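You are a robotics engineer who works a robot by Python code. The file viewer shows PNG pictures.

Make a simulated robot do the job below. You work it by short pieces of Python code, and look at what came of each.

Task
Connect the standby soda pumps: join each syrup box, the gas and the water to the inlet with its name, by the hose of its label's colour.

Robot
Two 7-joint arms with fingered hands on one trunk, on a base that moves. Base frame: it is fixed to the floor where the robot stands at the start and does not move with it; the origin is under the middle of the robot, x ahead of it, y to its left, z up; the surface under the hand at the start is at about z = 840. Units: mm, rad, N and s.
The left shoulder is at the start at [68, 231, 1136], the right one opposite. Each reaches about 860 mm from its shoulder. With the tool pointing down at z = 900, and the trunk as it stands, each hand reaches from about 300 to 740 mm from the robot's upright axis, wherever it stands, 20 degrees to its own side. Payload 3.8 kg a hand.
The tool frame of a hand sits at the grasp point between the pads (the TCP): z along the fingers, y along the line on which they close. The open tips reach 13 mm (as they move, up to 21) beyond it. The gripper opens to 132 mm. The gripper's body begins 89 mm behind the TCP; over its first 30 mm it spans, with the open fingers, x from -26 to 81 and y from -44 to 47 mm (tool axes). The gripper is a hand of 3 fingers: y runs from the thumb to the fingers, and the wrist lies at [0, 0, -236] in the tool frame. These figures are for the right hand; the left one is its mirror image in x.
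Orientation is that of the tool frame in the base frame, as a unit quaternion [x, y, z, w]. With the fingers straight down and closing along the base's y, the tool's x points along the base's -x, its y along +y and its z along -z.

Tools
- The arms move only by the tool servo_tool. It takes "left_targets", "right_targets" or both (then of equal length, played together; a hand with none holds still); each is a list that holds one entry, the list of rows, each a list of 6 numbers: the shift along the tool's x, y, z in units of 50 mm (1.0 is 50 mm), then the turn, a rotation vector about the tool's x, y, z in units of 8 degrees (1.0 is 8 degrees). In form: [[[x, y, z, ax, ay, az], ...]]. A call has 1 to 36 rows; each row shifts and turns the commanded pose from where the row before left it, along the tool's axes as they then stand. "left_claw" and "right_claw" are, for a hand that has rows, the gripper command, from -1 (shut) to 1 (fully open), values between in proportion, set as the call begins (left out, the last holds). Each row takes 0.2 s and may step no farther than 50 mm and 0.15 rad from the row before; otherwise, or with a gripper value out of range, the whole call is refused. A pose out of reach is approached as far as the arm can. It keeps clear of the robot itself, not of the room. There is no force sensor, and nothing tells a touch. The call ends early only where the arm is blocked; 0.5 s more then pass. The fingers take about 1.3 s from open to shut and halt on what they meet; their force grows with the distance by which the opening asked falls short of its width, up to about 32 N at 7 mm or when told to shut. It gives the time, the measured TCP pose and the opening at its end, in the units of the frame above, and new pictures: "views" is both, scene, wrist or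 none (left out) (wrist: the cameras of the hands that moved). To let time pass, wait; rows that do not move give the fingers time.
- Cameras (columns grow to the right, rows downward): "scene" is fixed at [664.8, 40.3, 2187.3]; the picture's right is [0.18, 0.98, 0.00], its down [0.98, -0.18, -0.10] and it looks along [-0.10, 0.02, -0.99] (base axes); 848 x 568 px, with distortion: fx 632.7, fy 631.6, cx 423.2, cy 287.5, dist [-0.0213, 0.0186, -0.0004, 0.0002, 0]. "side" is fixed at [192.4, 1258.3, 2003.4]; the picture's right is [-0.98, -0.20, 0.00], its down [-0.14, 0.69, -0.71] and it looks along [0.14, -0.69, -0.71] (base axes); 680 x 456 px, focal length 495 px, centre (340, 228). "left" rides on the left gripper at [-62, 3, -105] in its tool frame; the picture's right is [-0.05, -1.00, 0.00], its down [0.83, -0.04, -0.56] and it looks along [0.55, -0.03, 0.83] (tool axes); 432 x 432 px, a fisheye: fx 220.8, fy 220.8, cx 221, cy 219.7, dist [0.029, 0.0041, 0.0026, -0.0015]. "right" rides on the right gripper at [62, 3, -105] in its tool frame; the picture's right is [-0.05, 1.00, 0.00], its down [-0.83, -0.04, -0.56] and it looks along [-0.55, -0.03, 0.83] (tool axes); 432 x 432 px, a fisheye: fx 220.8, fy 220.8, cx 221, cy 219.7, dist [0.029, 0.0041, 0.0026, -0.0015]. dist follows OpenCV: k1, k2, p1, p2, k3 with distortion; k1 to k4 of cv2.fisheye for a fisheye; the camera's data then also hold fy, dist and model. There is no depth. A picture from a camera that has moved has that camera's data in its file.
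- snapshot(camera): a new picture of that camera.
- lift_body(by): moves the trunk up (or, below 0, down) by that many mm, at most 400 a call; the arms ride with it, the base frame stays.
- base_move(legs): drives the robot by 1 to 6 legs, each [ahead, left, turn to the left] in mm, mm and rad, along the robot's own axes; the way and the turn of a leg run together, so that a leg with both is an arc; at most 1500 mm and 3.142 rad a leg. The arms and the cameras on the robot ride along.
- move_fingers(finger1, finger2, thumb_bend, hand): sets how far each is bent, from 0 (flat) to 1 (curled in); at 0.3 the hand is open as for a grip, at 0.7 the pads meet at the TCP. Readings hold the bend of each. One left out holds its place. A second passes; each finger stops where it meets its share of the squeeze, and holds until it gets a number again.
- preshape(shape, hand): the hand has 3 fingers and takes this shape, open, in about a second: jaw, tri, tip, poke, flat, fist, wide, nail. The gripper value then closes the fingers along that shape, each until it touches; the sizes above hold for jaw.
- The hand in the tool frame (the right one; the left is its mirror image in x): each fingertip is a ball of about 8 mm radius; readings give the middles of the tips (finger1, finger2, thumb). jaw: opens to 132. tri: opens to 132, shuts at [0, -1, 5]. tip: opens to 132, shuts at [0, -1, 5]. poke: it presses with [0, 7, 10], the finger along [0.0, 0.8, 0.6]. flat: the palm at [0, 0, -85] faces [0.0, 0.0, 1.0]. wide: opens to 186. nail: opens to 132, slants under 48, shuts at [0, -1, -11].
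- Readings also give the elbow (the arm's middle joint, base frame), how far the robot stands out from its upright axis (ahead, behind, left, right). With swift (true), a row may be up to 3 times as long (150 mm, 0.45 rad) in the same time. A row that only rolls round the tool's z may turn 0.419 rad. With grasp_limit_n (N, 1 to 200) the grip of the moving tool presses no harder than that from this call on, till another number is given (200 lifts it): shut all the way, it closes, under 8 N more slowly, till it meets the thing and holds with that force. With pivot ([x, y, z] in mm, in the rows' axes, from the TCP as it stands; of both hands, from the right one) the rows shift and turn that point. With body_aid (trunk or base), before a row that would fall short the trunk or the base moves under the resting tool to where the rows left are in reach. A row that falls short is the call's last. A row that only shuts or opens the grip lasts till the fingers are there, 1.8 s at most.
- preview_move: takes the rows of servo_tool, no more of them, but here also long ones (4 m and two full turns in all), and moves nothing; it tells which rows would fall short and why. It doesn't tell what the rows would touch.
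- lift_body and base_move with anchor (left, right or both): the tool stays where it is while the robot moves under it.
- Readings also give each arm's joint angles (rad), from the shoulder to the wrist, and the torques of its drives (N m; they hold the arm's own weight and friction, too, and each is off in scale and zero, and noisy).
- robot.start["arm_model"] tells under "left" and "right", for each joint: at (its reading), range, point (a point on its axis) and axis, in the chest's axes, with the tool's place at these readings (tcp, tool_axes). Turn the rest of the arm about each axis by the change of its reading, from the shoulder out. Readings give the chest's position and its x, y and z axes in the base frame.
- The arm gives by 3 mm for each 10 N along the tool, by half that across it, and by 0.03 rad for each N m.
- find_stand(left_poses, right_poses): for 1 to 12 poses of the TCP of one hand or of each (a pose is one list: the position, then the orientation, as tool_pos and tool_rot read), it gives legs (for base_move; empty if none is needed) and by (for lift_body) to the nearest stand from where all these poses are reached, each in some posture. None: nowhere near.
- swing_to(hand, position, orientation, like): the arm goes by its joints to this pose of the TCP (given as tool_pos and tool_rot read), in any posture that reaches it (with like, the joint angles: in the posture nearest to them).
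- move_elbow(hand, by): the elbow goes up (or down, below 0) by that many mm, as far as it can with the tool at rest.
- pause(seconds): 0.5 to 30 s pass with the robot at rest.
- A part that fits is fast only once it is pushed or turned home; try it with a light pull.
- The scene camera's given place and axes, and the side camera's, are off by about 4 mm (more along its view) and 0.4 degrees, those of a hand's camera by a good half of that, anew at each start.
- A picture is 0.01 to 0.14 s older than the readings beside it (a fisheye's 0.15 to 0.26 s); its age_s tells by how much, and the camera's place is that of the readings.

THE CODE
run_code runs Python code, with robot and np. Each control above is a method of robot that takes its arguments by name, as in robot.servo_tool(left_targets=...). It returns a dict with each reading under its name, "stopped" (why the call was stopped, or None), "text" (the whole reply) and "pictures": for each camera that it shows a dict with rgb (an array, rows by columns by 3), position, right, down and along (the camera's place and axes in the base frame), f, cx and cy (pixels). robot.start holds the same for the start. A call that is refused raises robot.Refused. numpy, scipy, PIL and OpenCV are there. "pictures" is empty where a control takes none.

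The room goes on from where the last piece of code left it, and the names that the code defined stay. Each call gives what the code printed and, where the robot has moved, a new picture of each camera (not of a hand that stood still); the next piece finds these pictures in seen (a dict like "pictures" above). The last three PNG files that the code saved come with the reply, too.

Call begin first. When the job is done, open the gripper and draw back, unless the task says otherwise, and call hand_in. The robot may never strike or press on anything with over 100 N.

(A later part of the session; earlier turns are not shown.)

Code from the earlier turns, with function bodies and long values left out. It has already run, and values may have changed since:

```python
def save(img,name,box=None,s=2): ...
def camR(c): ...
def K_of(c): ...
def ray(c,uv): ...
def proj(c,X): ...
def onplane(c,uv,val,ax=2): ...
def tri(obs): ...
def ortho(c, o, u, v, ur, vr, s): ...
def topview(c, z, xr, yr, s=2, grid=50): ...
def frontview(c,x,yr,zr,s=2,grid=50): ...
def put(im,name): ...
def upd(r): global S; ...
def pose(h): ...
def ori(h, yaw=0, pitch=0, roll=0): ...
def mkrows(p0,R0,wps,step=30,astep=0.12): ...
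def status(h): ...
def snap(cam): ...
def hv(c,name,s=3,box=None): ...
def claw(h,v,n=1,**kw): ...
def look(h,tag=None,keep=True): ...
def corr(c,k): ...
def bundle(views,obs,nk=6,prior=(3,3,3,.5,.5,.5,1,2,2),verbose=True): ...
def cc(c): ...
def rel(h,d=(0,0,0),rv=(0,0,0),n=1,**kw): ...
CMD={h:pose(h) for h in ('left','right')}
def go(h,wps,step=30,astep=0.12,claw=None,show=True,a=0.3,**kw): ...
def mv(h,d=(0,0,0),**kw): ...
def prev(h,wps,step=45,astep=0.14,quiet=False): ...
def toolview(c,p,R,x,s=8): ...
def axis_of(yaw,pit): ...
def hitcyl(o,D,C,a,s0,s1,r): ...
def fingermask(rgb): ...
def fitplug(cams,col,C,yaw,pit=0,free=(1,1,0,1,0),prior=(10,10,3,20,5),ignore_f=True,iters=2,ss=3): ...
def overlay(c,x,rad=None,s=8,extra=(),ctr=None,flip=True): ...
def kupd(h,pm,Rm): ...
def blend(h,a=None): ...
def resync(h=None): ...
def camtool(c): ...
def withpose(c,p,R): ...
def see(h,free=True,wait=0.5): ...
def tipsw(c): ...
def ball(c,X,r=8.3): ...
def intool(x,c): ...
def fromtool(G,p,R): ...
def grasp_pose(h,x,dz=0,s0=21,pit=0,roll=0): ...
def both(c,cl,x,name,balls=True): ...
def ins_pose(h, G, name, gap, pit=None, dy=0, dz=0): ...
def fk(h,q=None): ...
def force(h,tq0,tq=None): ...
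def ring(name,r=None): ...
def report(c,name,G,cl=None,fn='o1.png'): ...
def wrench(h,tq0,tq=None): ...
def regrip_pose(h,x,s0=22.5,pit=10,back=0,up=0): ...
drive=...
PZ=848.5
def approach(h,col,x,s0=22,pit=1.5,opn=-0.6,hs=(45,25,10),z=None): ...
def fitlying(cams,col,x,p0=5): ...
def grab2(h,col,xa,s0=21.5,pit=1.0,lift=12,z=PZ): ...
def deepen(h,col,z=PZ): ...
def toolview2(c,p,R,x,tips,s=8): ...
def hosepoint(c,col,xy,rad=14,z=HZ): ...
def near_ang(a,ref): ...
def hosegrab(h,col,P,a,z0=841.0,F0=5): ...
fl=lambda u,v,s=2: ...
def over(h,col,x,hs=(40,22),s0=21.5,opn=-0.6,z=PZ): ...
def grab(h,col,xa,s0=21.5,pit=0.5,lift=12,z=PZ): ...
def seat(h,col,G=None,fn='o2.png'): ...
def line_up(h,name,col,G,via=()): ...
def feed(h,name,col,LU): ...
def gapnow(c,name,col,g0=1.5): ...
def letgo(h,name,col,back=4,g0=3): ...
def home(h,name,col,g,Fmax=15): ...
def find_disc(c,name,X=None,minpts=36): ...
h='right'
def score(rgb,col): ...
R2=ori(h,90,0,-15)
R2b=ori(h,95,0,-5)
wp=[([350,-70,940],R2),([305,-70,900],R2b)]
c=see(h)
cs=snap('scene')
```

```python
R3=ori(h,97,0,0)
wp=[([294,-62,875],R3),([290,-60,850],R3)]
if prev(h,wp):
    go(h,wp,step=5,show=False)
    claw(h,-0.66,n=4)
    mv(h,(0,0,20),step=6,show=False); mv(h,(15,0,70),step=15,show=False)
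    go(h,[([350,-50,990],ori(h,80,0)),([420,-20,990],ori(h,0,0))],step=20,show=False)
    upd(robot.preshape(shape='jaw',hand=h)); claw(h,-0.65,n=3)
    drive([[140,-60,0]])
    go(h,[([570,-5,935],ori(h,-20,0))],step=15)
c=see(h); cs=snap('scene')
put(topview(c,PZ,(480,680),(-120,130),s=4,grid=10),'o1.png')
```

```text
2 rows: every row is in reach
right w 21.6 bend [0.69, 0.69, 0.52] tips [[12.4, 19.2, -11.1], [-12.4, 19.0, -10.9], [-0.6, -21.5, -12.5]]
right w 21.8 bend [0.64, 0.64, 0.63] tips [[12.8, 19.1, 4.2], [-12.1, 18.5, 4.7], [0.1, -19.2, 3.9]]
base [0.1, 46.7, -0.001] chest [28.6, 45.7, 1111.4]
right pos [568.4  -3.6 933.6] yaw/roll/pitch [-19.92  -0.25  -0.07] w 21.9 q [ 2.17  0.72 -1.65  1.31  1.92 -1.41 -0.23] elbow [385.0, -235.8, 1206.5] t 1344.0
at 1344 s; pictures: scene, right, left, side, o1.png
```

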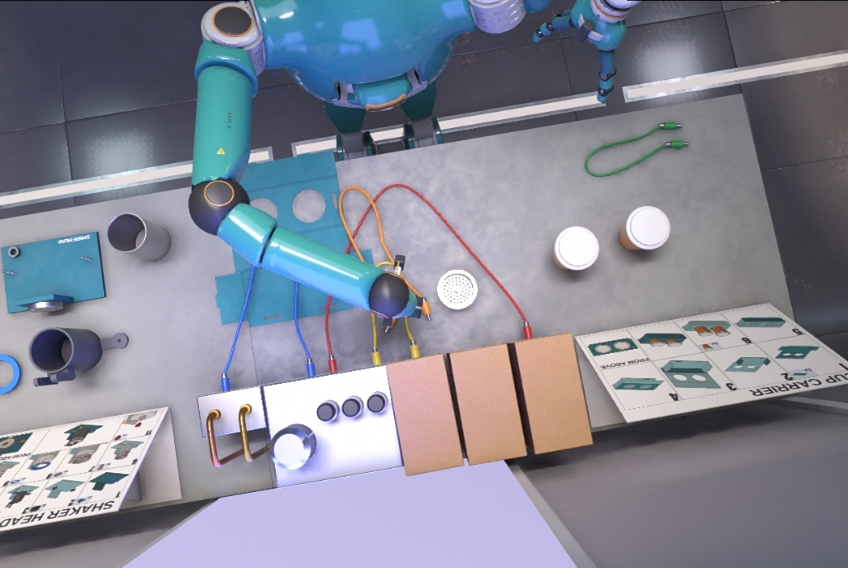

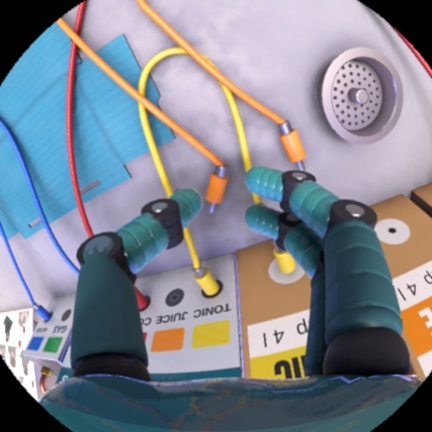

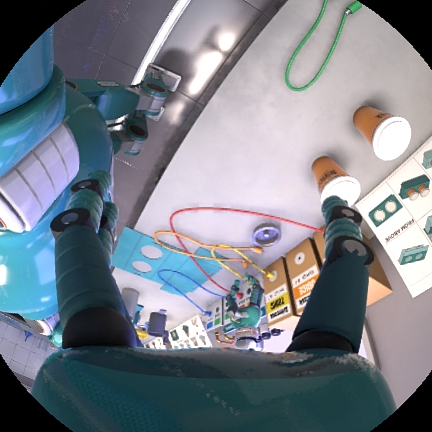

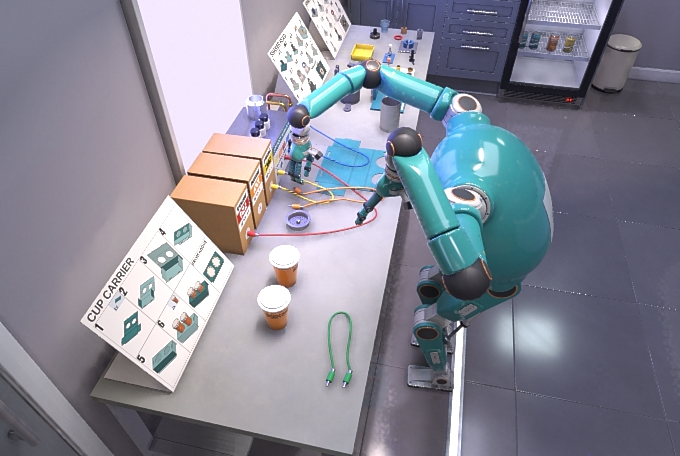

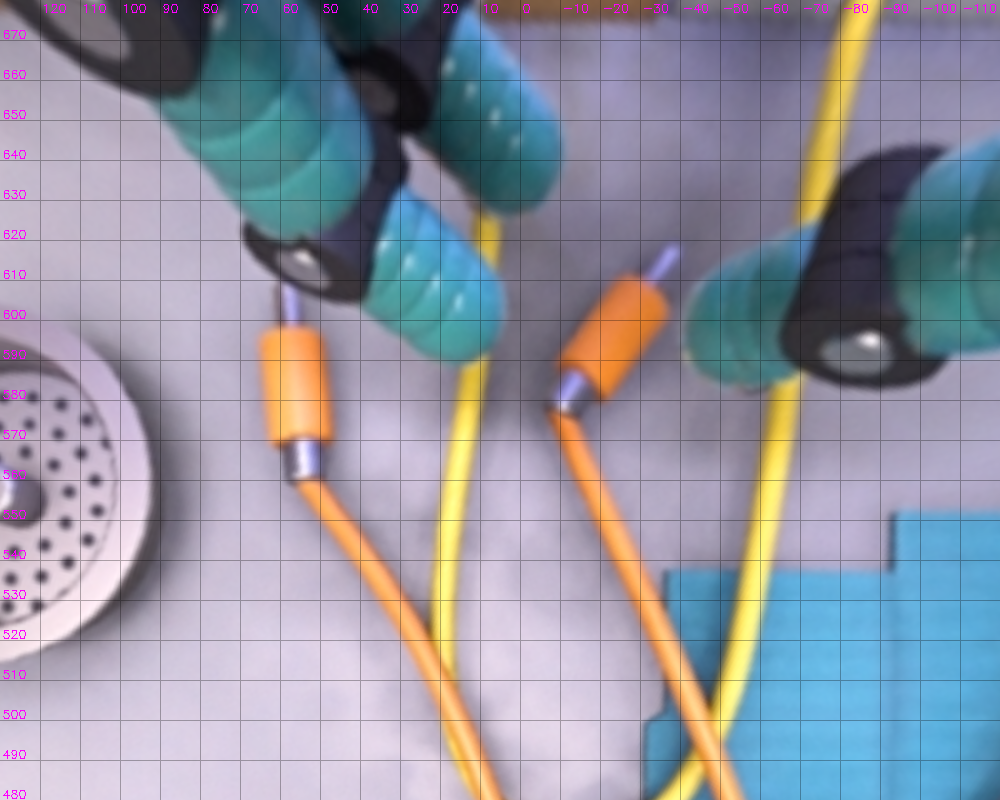

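```python
_score1=score
def score(rgb,col):
    s=_score1(rgb,col)
    if col=='orange':
        f=rgb.astype(float); m=f.max(2)+20; R,G,B=f[...,0],f[...,1],f[...,2]
        s=s*np.clip(((R-G)/np.maximum(R-B,1)-0.25)/0.15,0,1)
    return s
cA=c
xR=fitplug([cA],'orange',[596,-23,PZ],-35,0); xL=fitplug([cA],'orange',[584,56,PZ],3,0); print(xR,xL)
wp=[([585,-15,915],ori(h,55,15))]
if prev(h,wp):
    go(h,wp,step=15); c1=see(h)
    x1=fitplug([c1],'orange',xR[:3],xR[3],0); print(x1)
    x1=fitplug([c1],'orange',x1[:3],xR[3],0,free=(1,1,0,0,1),prior=(10,10,5,20,15)); print(x1)
    put(overlay(c1,x1,ctr=x1[:3]),'o1.png')
    sc=(score(c1['rgb'],'orange')*255).astype(np.uint8); save(np.dstack([sc]*3),'o2.png')
```

```text
[594.91 -22.73 848.5  -36.97   0.  ] [582.09  55.76 848.5    6.14   0.  ]
10 rows: every row is in reach
right pos [586.1 -16.1 913.2] yaw/roll/pitch [55.3   0.02 15.32] w 21.9 q [ 2.01  0.91 -1.52  1.51  1.75 -1.16 -1.51] elbow [371.8, -306.3, 1179.0] t 1347.3
[594.58 -21.6  848.5  -35.98   0.  ]
[594.77 -21.72 848.5  -36.97   2.19]
at 1348 s; pictures: scene, right, side, o1.png, o2.png
```

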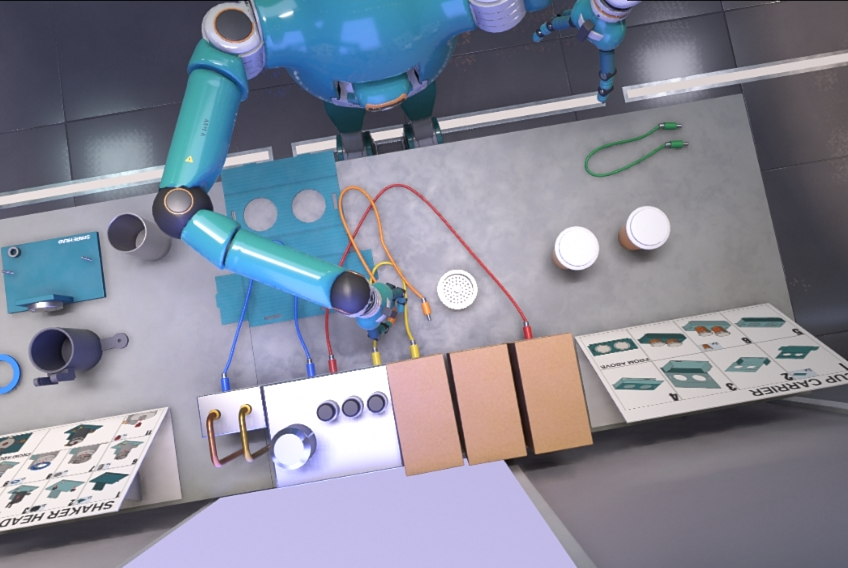

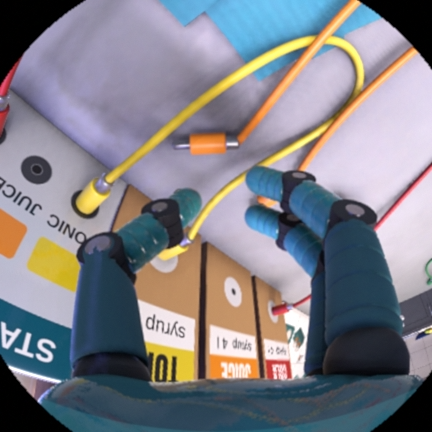

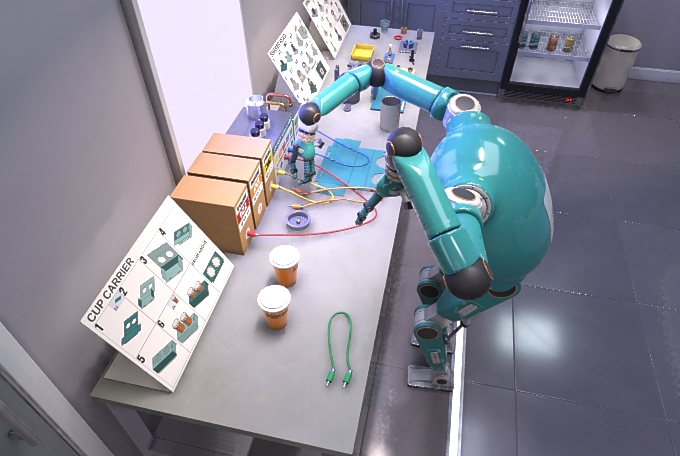

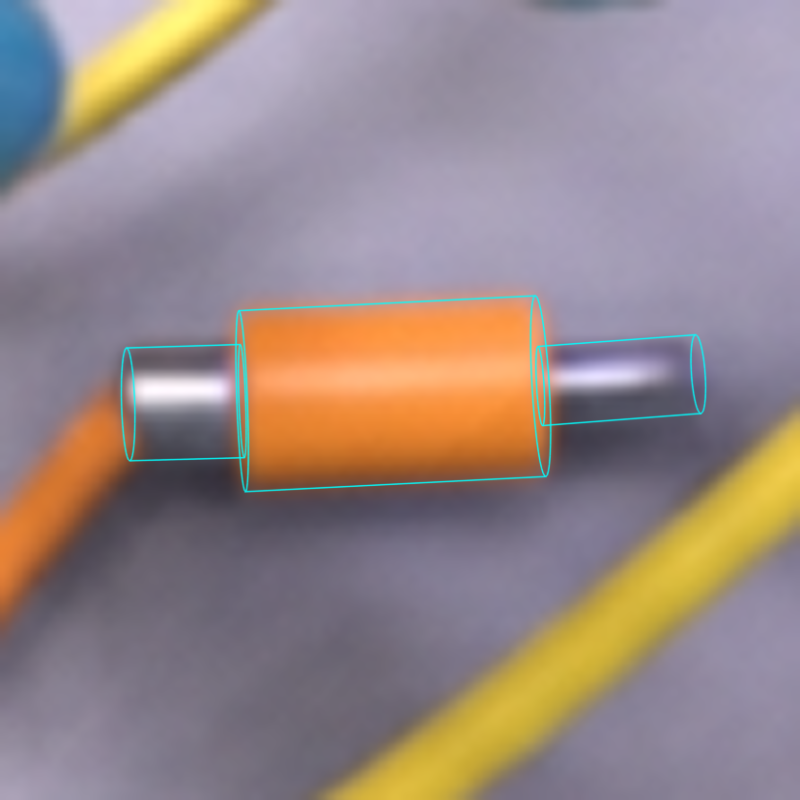

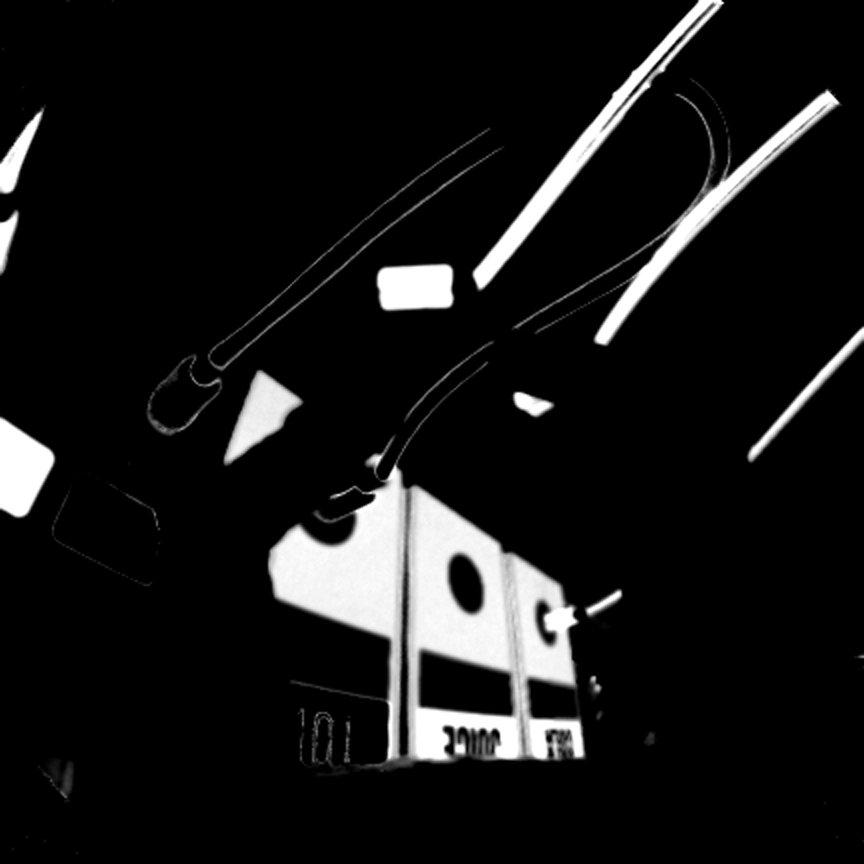

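```python
xa=np.array([594.8,-22.2,PZ,-36.5,0])
go(h,[([587,-22,915],ori(h,-15,0))],step=15,claw=-0.92,show=False); upd(robot.pause(seconds=0.7))
go(h,[([587,-22,874],ori(h,-15,1))],step=6,show=False)
go(h,[grasp_pose(h,xa,19,21.5,1)],step=5,astep=0.06,show=False)
claw(h,-0.68,n=4)
c=see(h); xa=fitplug([c],'orange',xa[:3],xa[3],0); print(xa)
put(overlay(c,xa,extra=[ball(c,t) for t in tipsw(c)],ctr=xa[:3]),'o1.png')
```

```text
right w 19.1 bend [0.64, 0.64, 0.64] tips [[12.0, 18.7, 5.5], [-12.3, 17.8, 5.5], [0.2, -18.9, 5.3]]
[594.54 -23.12 848.5  -36.55   0.  ]
at 1357 s; pictures: scene, right, side, o1.png
```

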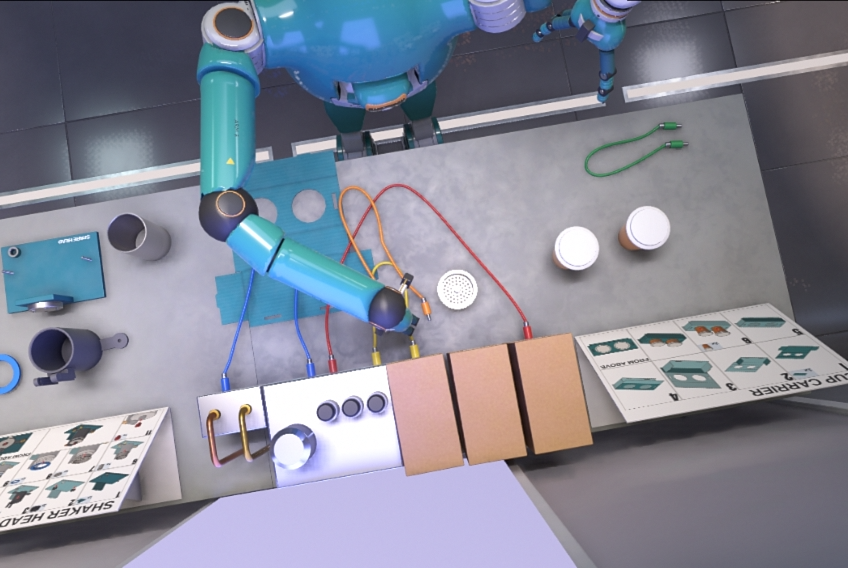

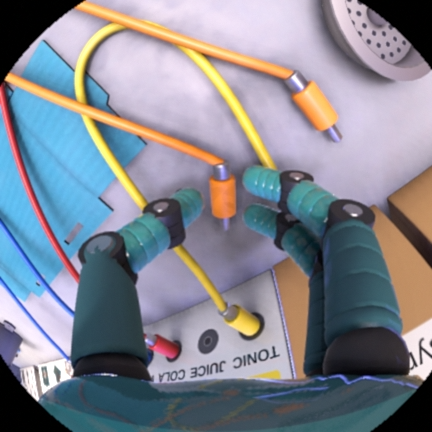

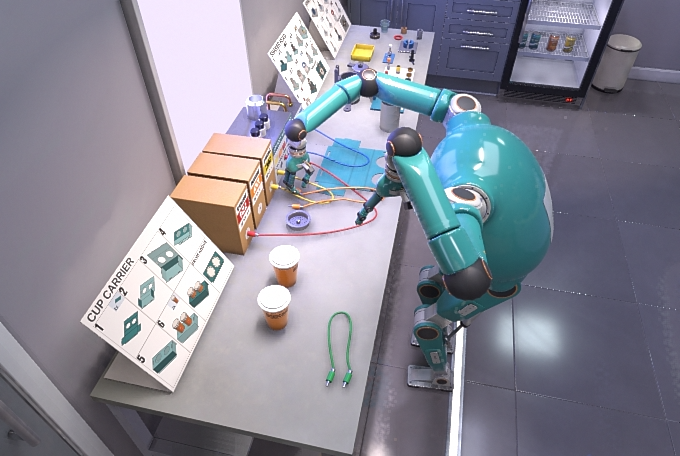

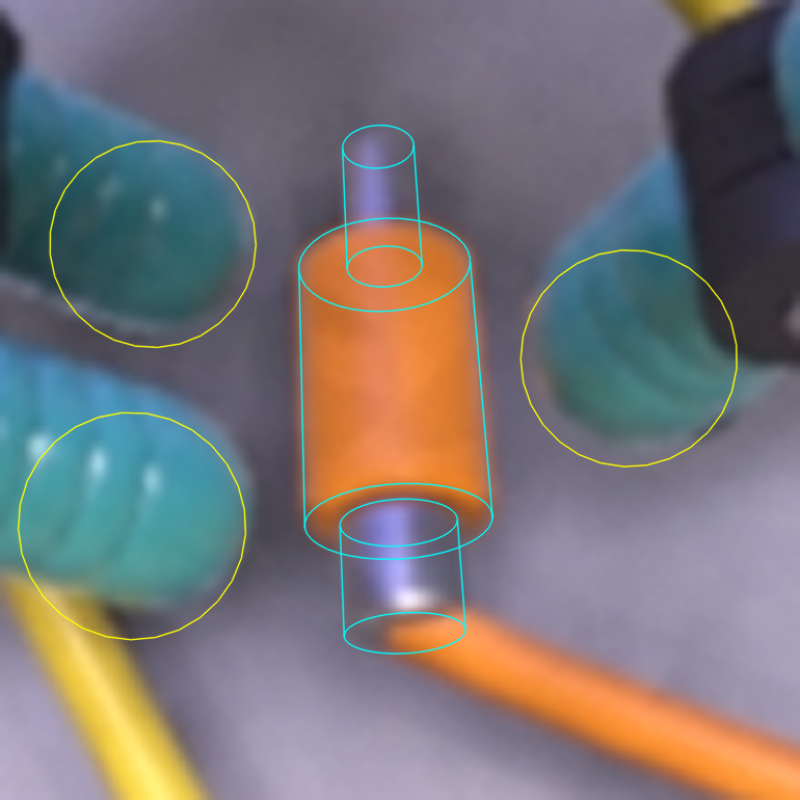

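```python
G=grab(h,'orange',xa)
```

```text
down -2 F [ 0.83  0.56 -4.85] z 854.6
right w 8.9 bend [0.67, 0.67, 0.67] tips [[11.7, 11.5, 5.0], [-12.3, 13.1, 5.7], [0.0, -15.2, 3.8]]
right w 9.4 bend [0.68, 0.67, 0.67] tips [[11.7, 11.5, 5.0], [-12.3, 12.0, 5.4], [-0.2, -14.0, 4.0]]
seat [-8.63 -1.22  6.2 ] yaw in hand 6.1 pitch used/free 1.1 -0.1 tips y [ 11.5  12.  -14. ]
at 1366 s; pictures: scene, right, side, o2.png
```

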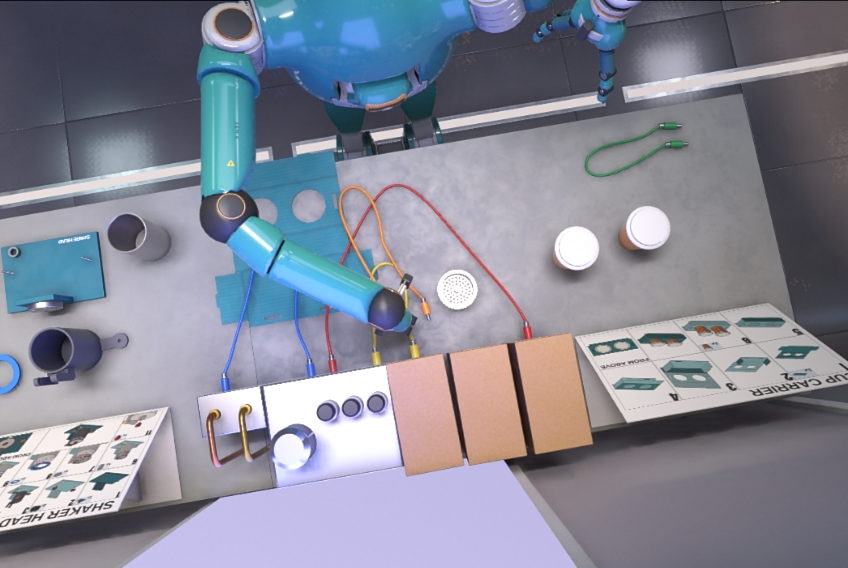

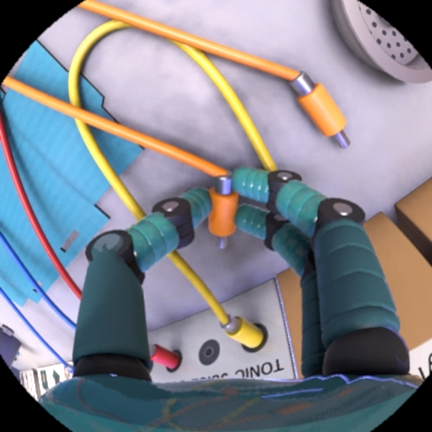

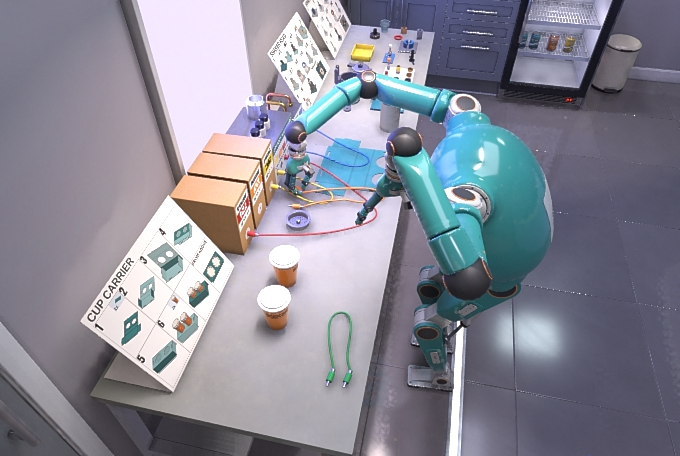

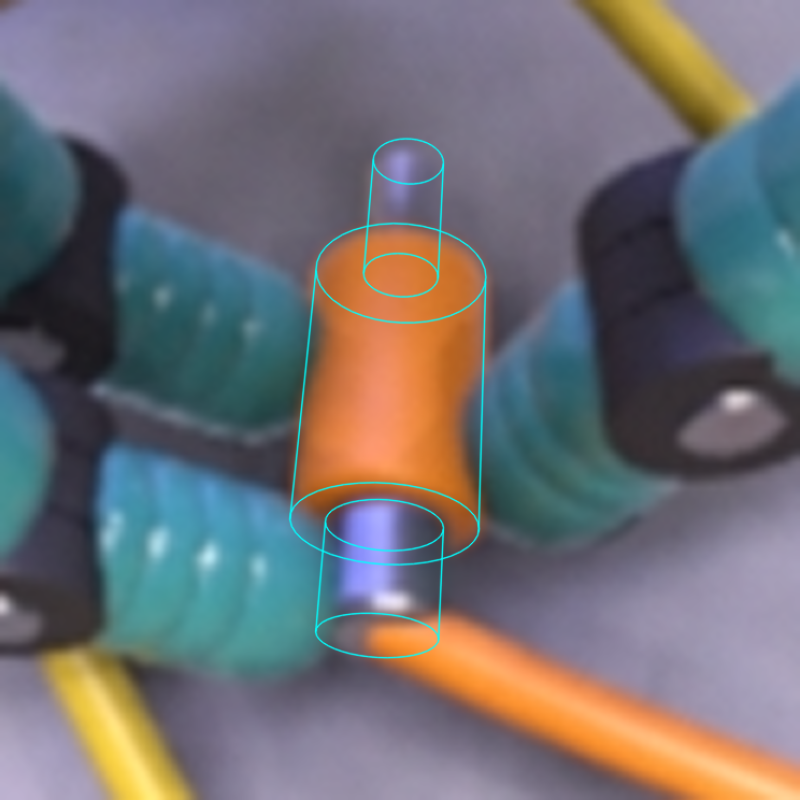

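```python
p,R=CMD[h]
LU=line_up(h,'JUICE','orange',G,via=[([p[0],p[1],904],R),([575,-60,906],ori(h,-20,0)),([580,-108,903],ori(h,-6,0))])
print(LU[:3])
```

```text
seat [-8.78 -1.13  6.2 ] yaw in hand 5.4 pitch used/free 0.7 -2.6 tips y [ 11.5  12.  -14. ]
24 [ 0.   -0.11  1.3 ] 11.9
19 [ 0.   -0.39  1.21] 11.9
14 [0.   0.31 1.28] 11.9
((array([-8.78, -1.13,  6.2 ]), array([-1.  , -0.09, -0.01])), np.float64(0.05867716133594883), np.float64(0.2490509003859529))
at 1377 s; pictures: scene, right, side, o2.png, o1.png
```

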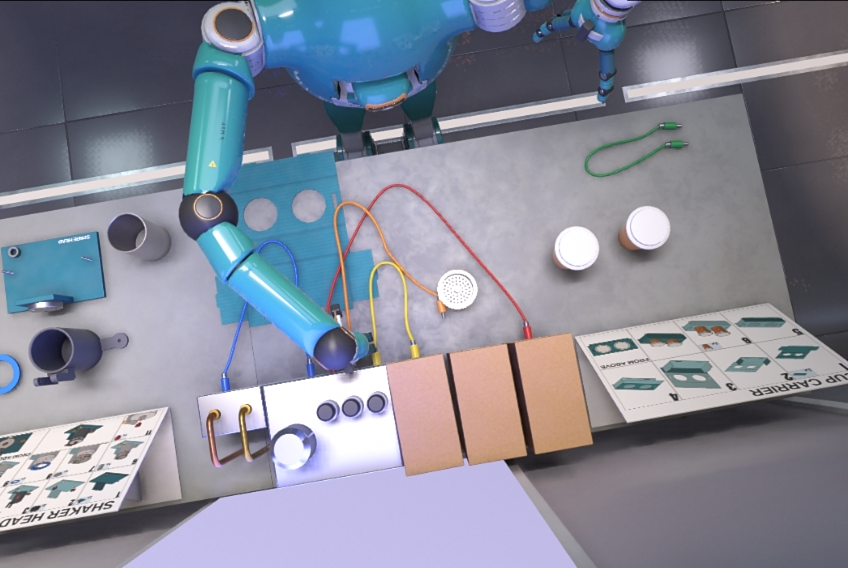

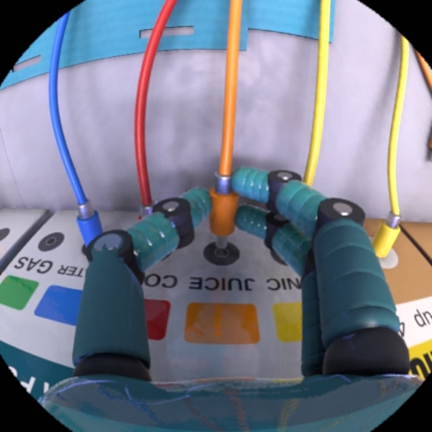

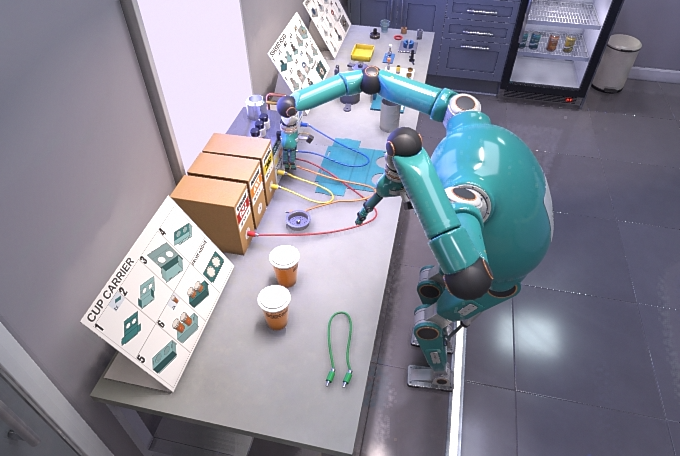

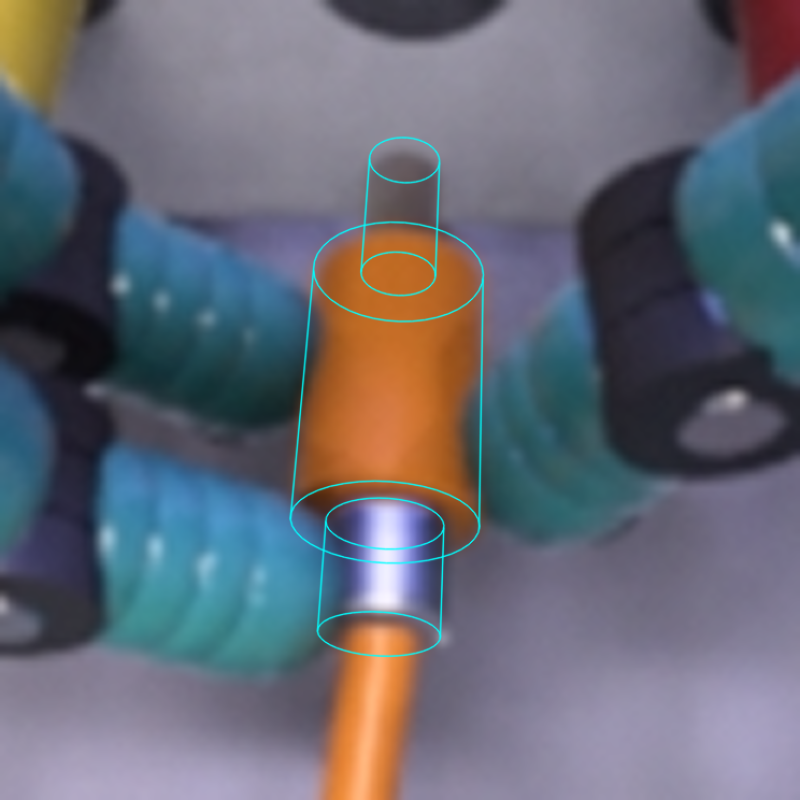

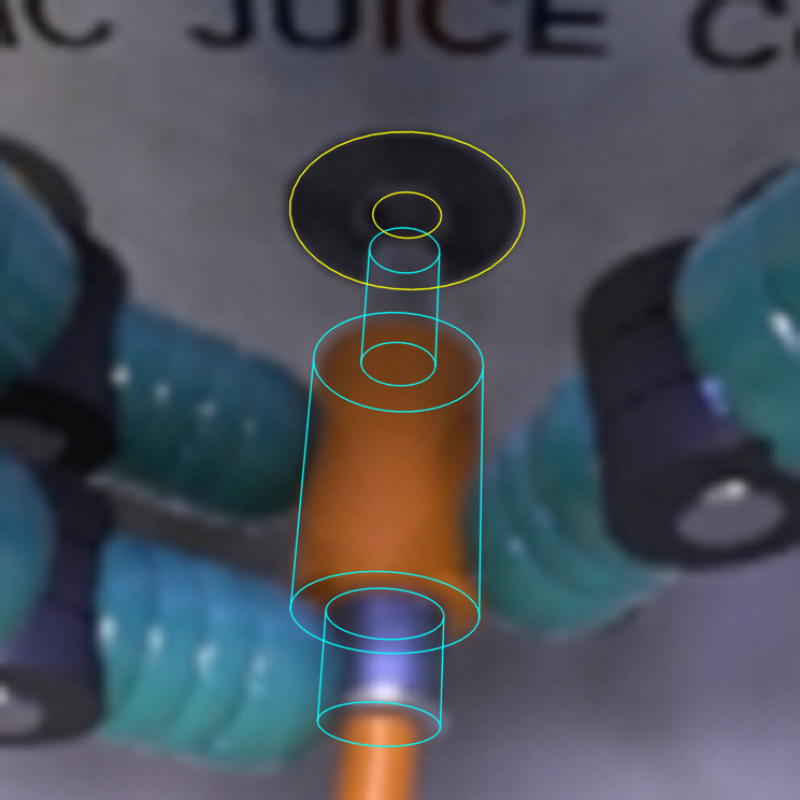

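```python
LU=(LU[0],LU[1],LU[2]+0.9,LU[3])
r=feed(h,'JUICE','orange',LU)
print(r)
if r: g=letgo(h,'JUICE','orange',g0=4)
```

```text
2 F [-0.01 -0.2  -0.45] dev [-0.42  0.58  0.5 ]
0 F [ 0.28  0.36 -0.4 ] dev [-0.47  0.55  0.33]
-2 F [-0.19  0.11 -0.18] dev [-0.29 -0.04  0.5 ]
-4 F [1.7  0.14 1.36] dev [-0.42  1.61  1.11]
-6 F [1.69 0.15 0.54] dev [-1.3   0.36  1.44]
-8 F [ 3.4  -0.37  0.98] dev [-1.49 -0.23  0.84]
-10 F [ 3.48 -0.47  0.06] dev [-1.12 -0.63  0.4 ]
-12 F [ 4.67 -0.46  0.77] dev [-1.9   0.42 -0.05]
-14 F [ 7.05 -1.3   1.67] dev [-3.48  0.36  1.74]
-16 F [ 8.79 -0.69  0.81] dev [-3.79  0.4   0.83]
(-16, 5, array([ 8.79, -0.69,  0.81]))
right w 23.7 bend [0.63, 0.63, 0.63] tips [[12.3, 20.1, 5.3], [-11.3, 19.0, 5.0], [0.3, -20.9, 4.3]]
gap (5.2, True) [ 659.14 -108.98  890.85   -0.64    0.  ] [ 0.   -0.   -0.15]
at 1392 s; pictures: scene, right, side, o1.png
```

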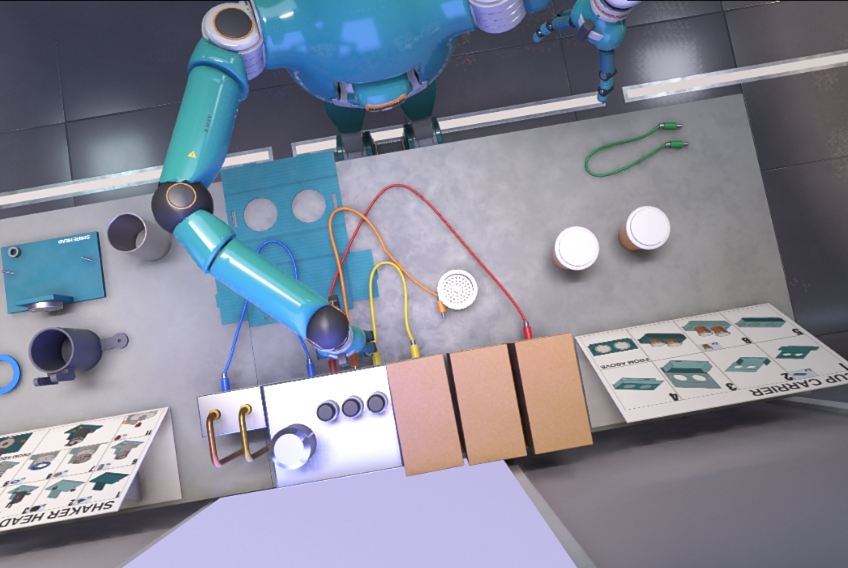

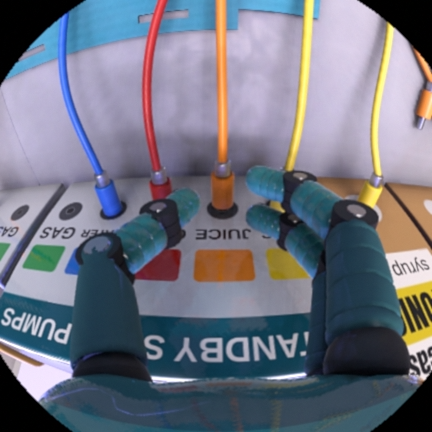

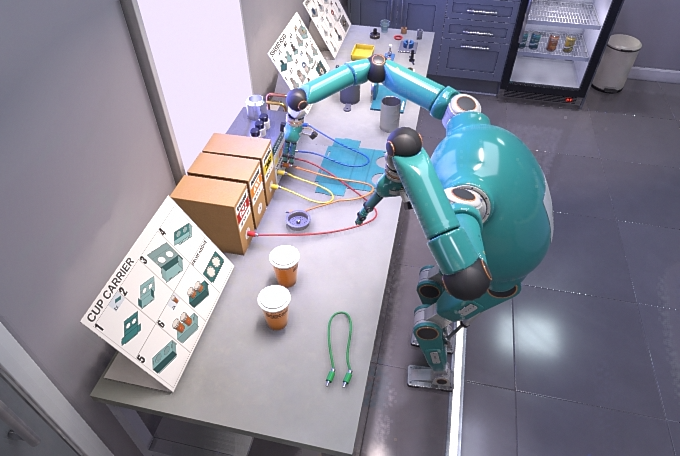

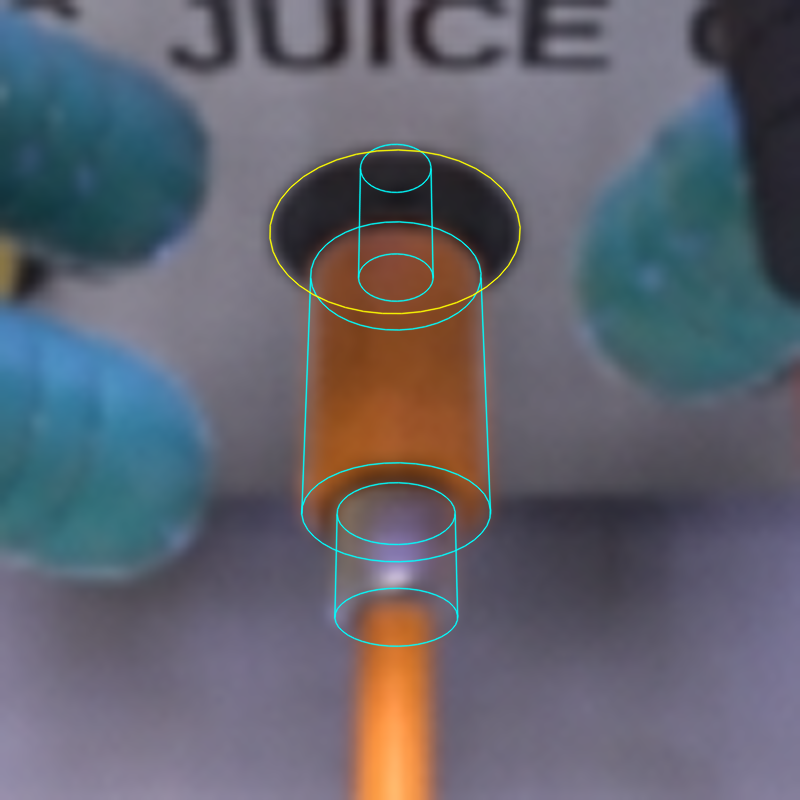

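```python
g=home(h,'JUICE','orange',g,Fmax=16)
```

```text
right w 10.0 bend [0.67, 0.66, 0.67] tips [[11.9, 13.5, 5.3], [-12.2, 13.6, 4.9], [0.1, -13.6, 4.0]]
right w 10.9 bend [0.68, 0.67, 0.67] tips [[11.7, 12.2, 4.7], [-12.2, 13.6, 4.9], [-0.3, -12.4, 3.0]]
closed [-0.21  0.81 -1.1 ] (5.4, True)
2 [3.93 0.55 0.35] [0.2  0.26 0.75] (5.4, True) -9.0
4 [ 6.43 -0.12 -1.06] [0.38 0.16 0.69] (5.5, True) -8.8
6 [10.41 -0.03 -0.28] [ 1.13 -0.61  0.46] (5.4, True) -8.2
8 [12.36 -0.4  -0.33] [2.63 0.23 1.17] (4.6, True) -7.6
10 [ 9.17 -0.6  -0.18] [ 4.95 -0.22  1.88] (-1.2, False) -10.5
12 [11.55 -0.48  0.47] [ 6.25 -0.72  0.1 ] (-0.8, False) -9.2
14 [14.08 -1.01 -0.41] [ 6.13 -1.26 -0.  ] (-0.4, False) -8.9
16 [18.79 -0.39 -1.71] [ 7.   -0.3   0.79] (-1.9, False) -9.4
pull 4.0 [-3.69  1.41 -0.87] [ 5.77 -0.33  1.29] (-1.9, False)
again [18.67 -0.79 -0.49] (-1.5, False)
right w 24.8 bend [0.62, 0.62, 0.62] tips [[12.6, 20.9, 4.5], [-12.2, 20.4, 4.8], [-0.3, -21.0, 4.5]]
gap (-1.2, False) [ 665.48 -108.42  891.     -1.24    0.  ] [0. 0. 0.]
at 1416 s; pictures: scene, right, side, o1.png
```

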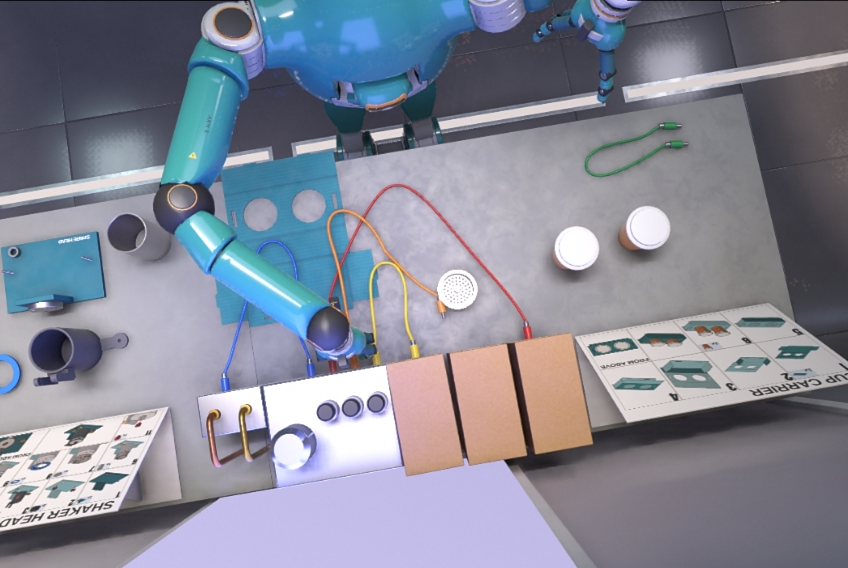

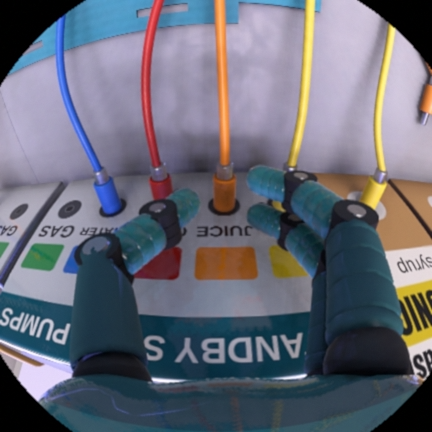

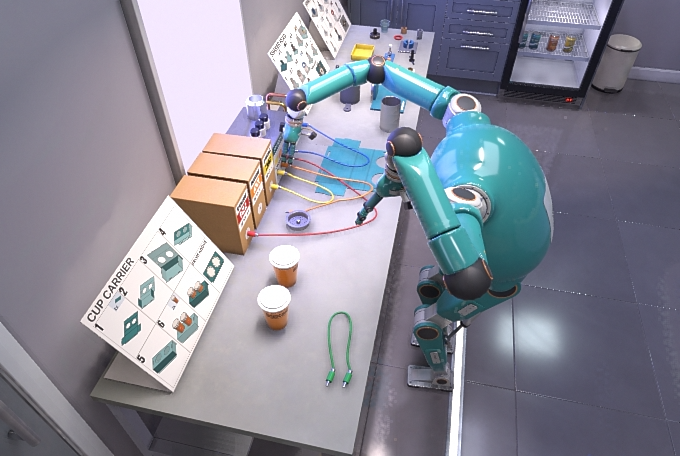

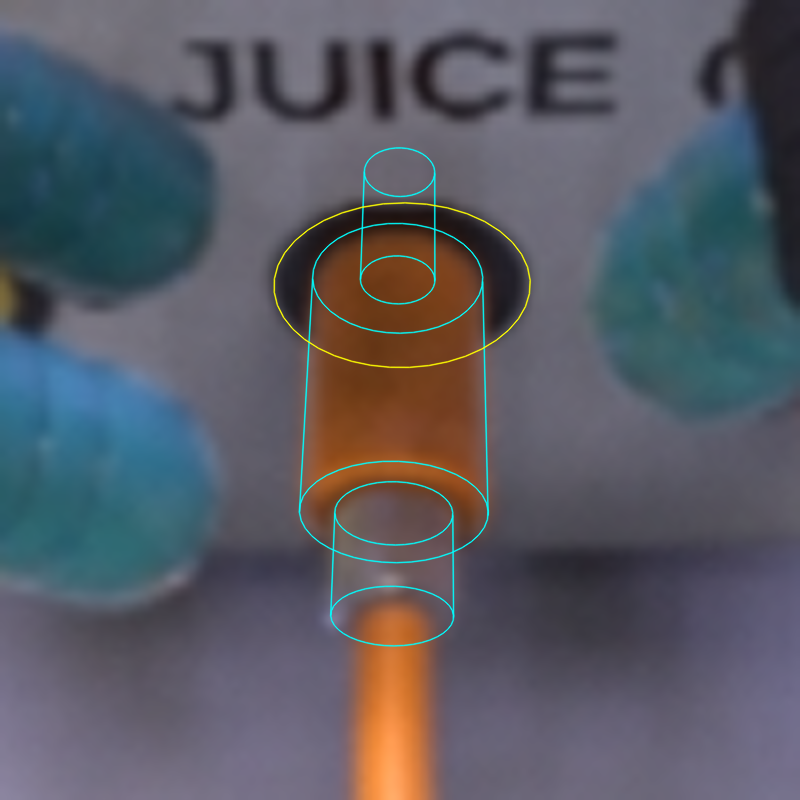

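```python
p,R=CMD[h]
go(h,[(p+[-25,0,20],R),([500,20,965],ori(h,30,0))],step=15)
drive([[0,130,0]],anchor='right')
c=see(h); cs=snap('scene')
put(topview(c,848,(330,650),(-130,190),s=3,grid=20),'o1.png')
```

```text
right pos [498.7  18.9 968.8] yaw/roll/pitch [30.16 -0.03  0.11] w 24.7 q [ 2.21  0.78 -1.54  1.58  1.9  -1.45 -0.86] elbow [375.3, -251.8, 1225.6] t 1419.3
base [-1.1, 180.1, 0.0] chest [27.1, 177.1, 1112.7]
at 1424 s; pictures: scene, right, left, side, o1.png
```

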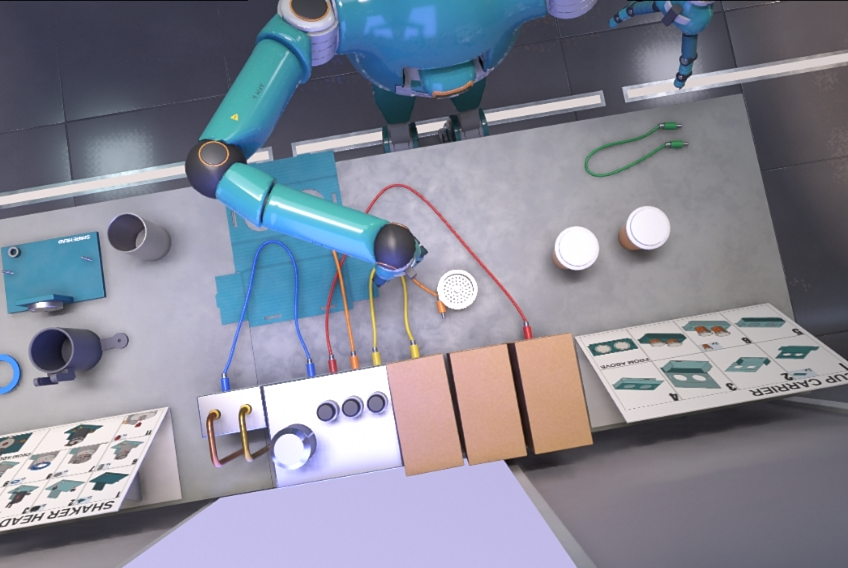

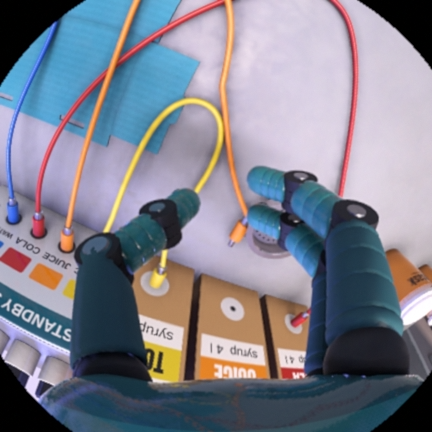

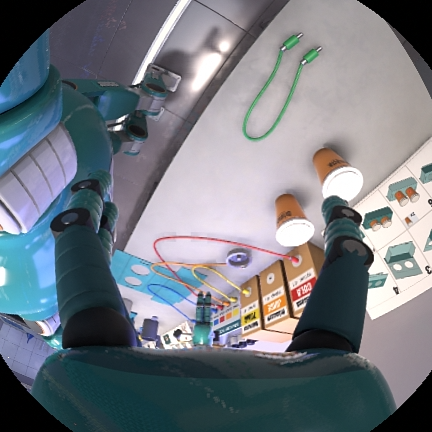

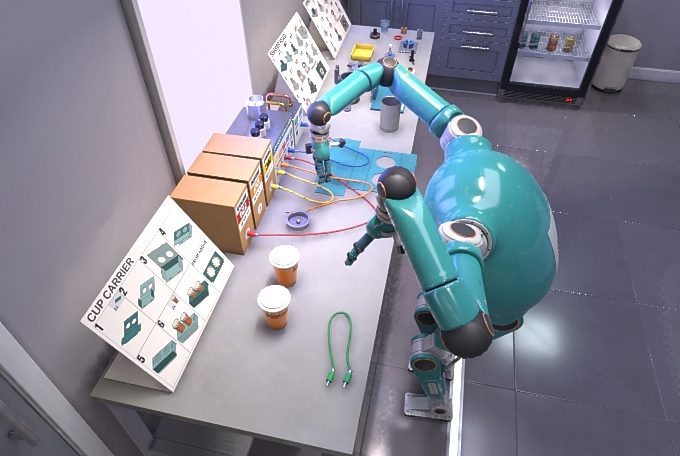

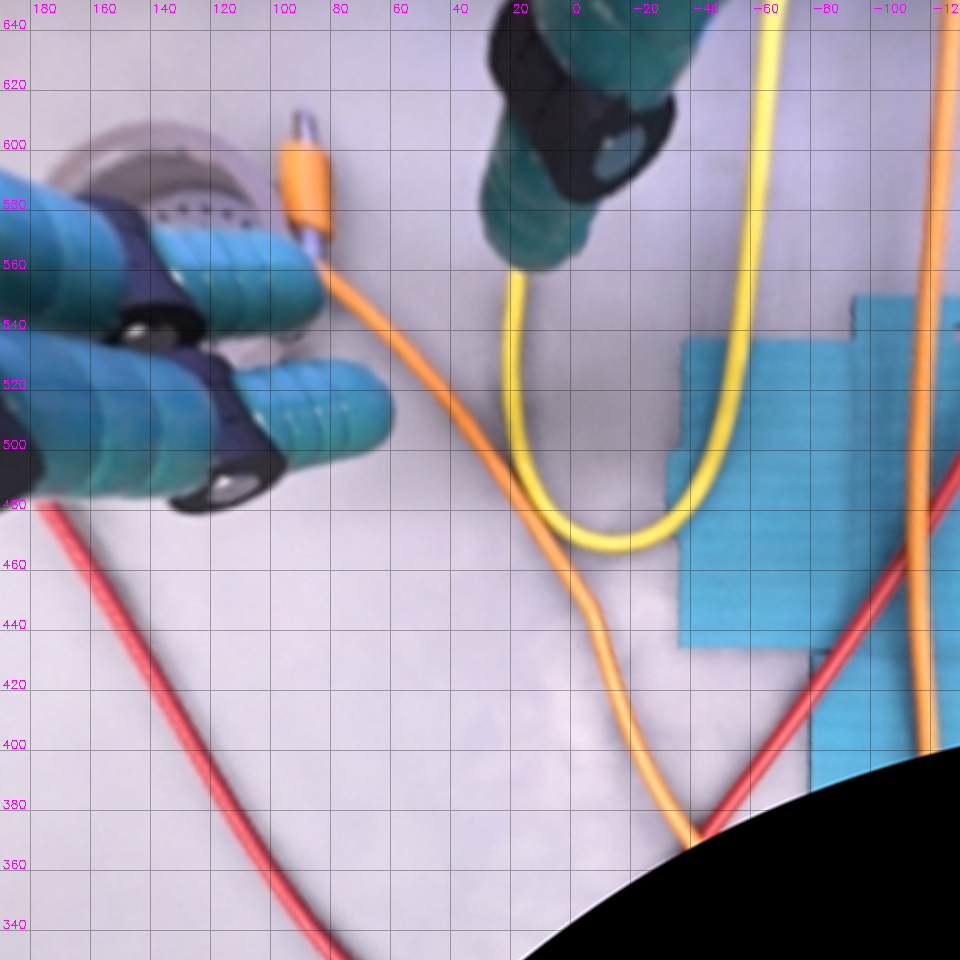

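```python
drive([[-60,0,0]],anchor='right')
upd(robot.preshape(shape='nail',hand=h)); claw(h,-0.7,n=4)
go(h,[([420,-16,920],ori(h,20,0))],step=15,show=False)
P,a=hosegrab(h,'orange',[420,-16],20)
claw(h,-1,n=2,grasp_limit_n=8)
go(h,[([P[0]+5,P[1]+5,900],ori(h,a-5,0))],step=5,astep=0.04)
c=see(h); put(topview(c,848,(400,680),(-100,180),s=3,grid=20),'o1.png')
```

```text
base [-61.0, 176.5, -0.002] chest [-31.1, 178.1, 1114.3]
right w 19.2 bend [0.7, 0.7, 0.53] tips [[11.5, 18.1, -11.2], [-12.0, 18.2, -11.4], [-0.6, -19.0, -11.0]]
hose [419.55 -14.72 844.  ] 19.206876986656226
0 F [-0.14 -0.22  1.57] z 840.9
-2 F [-0.26  0.16  0.09] z 839.6
-3.5 F [-0.3   0.04  1.12] z 838.4
-5 F [ 0.18 -0.23 -0.7 ] z 837.5
-6.5 F [ 0.86 -0.24 -4.76] z 837.2
right w 0.0 bend [0.75, 0.75, 0.87] tips [[12.3, 6.9, -9.7], [-12.0, 7.2, -10.3], [-0.2, -11.7, -10.3]]
w 0.0 [[ 12.3   6.9  -9.7]
 [-12.    7.2 -10.3]
 [ -0.2 -11.7 -10.3]]
right w 0.0 bend [0.75, 0.75, 0.87] tips [[12.3, 6.9, -9.7], [-12.0, 7.2, -10.3], [-0.1, -10.6, -12.1]]
right pos [424.3  -9.4 899.5] yaw/roll/pitch [14.25  0.   -0.  ] w 0.0 q [ 2.    1.2  -1.58  1.88  1.75 -1.34 -0.74] elbow [262.5, -252.5, 1199.4] t 1447.3
at 1448 s; pictures: scene, right, left, side, o2.png, o1.png
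```

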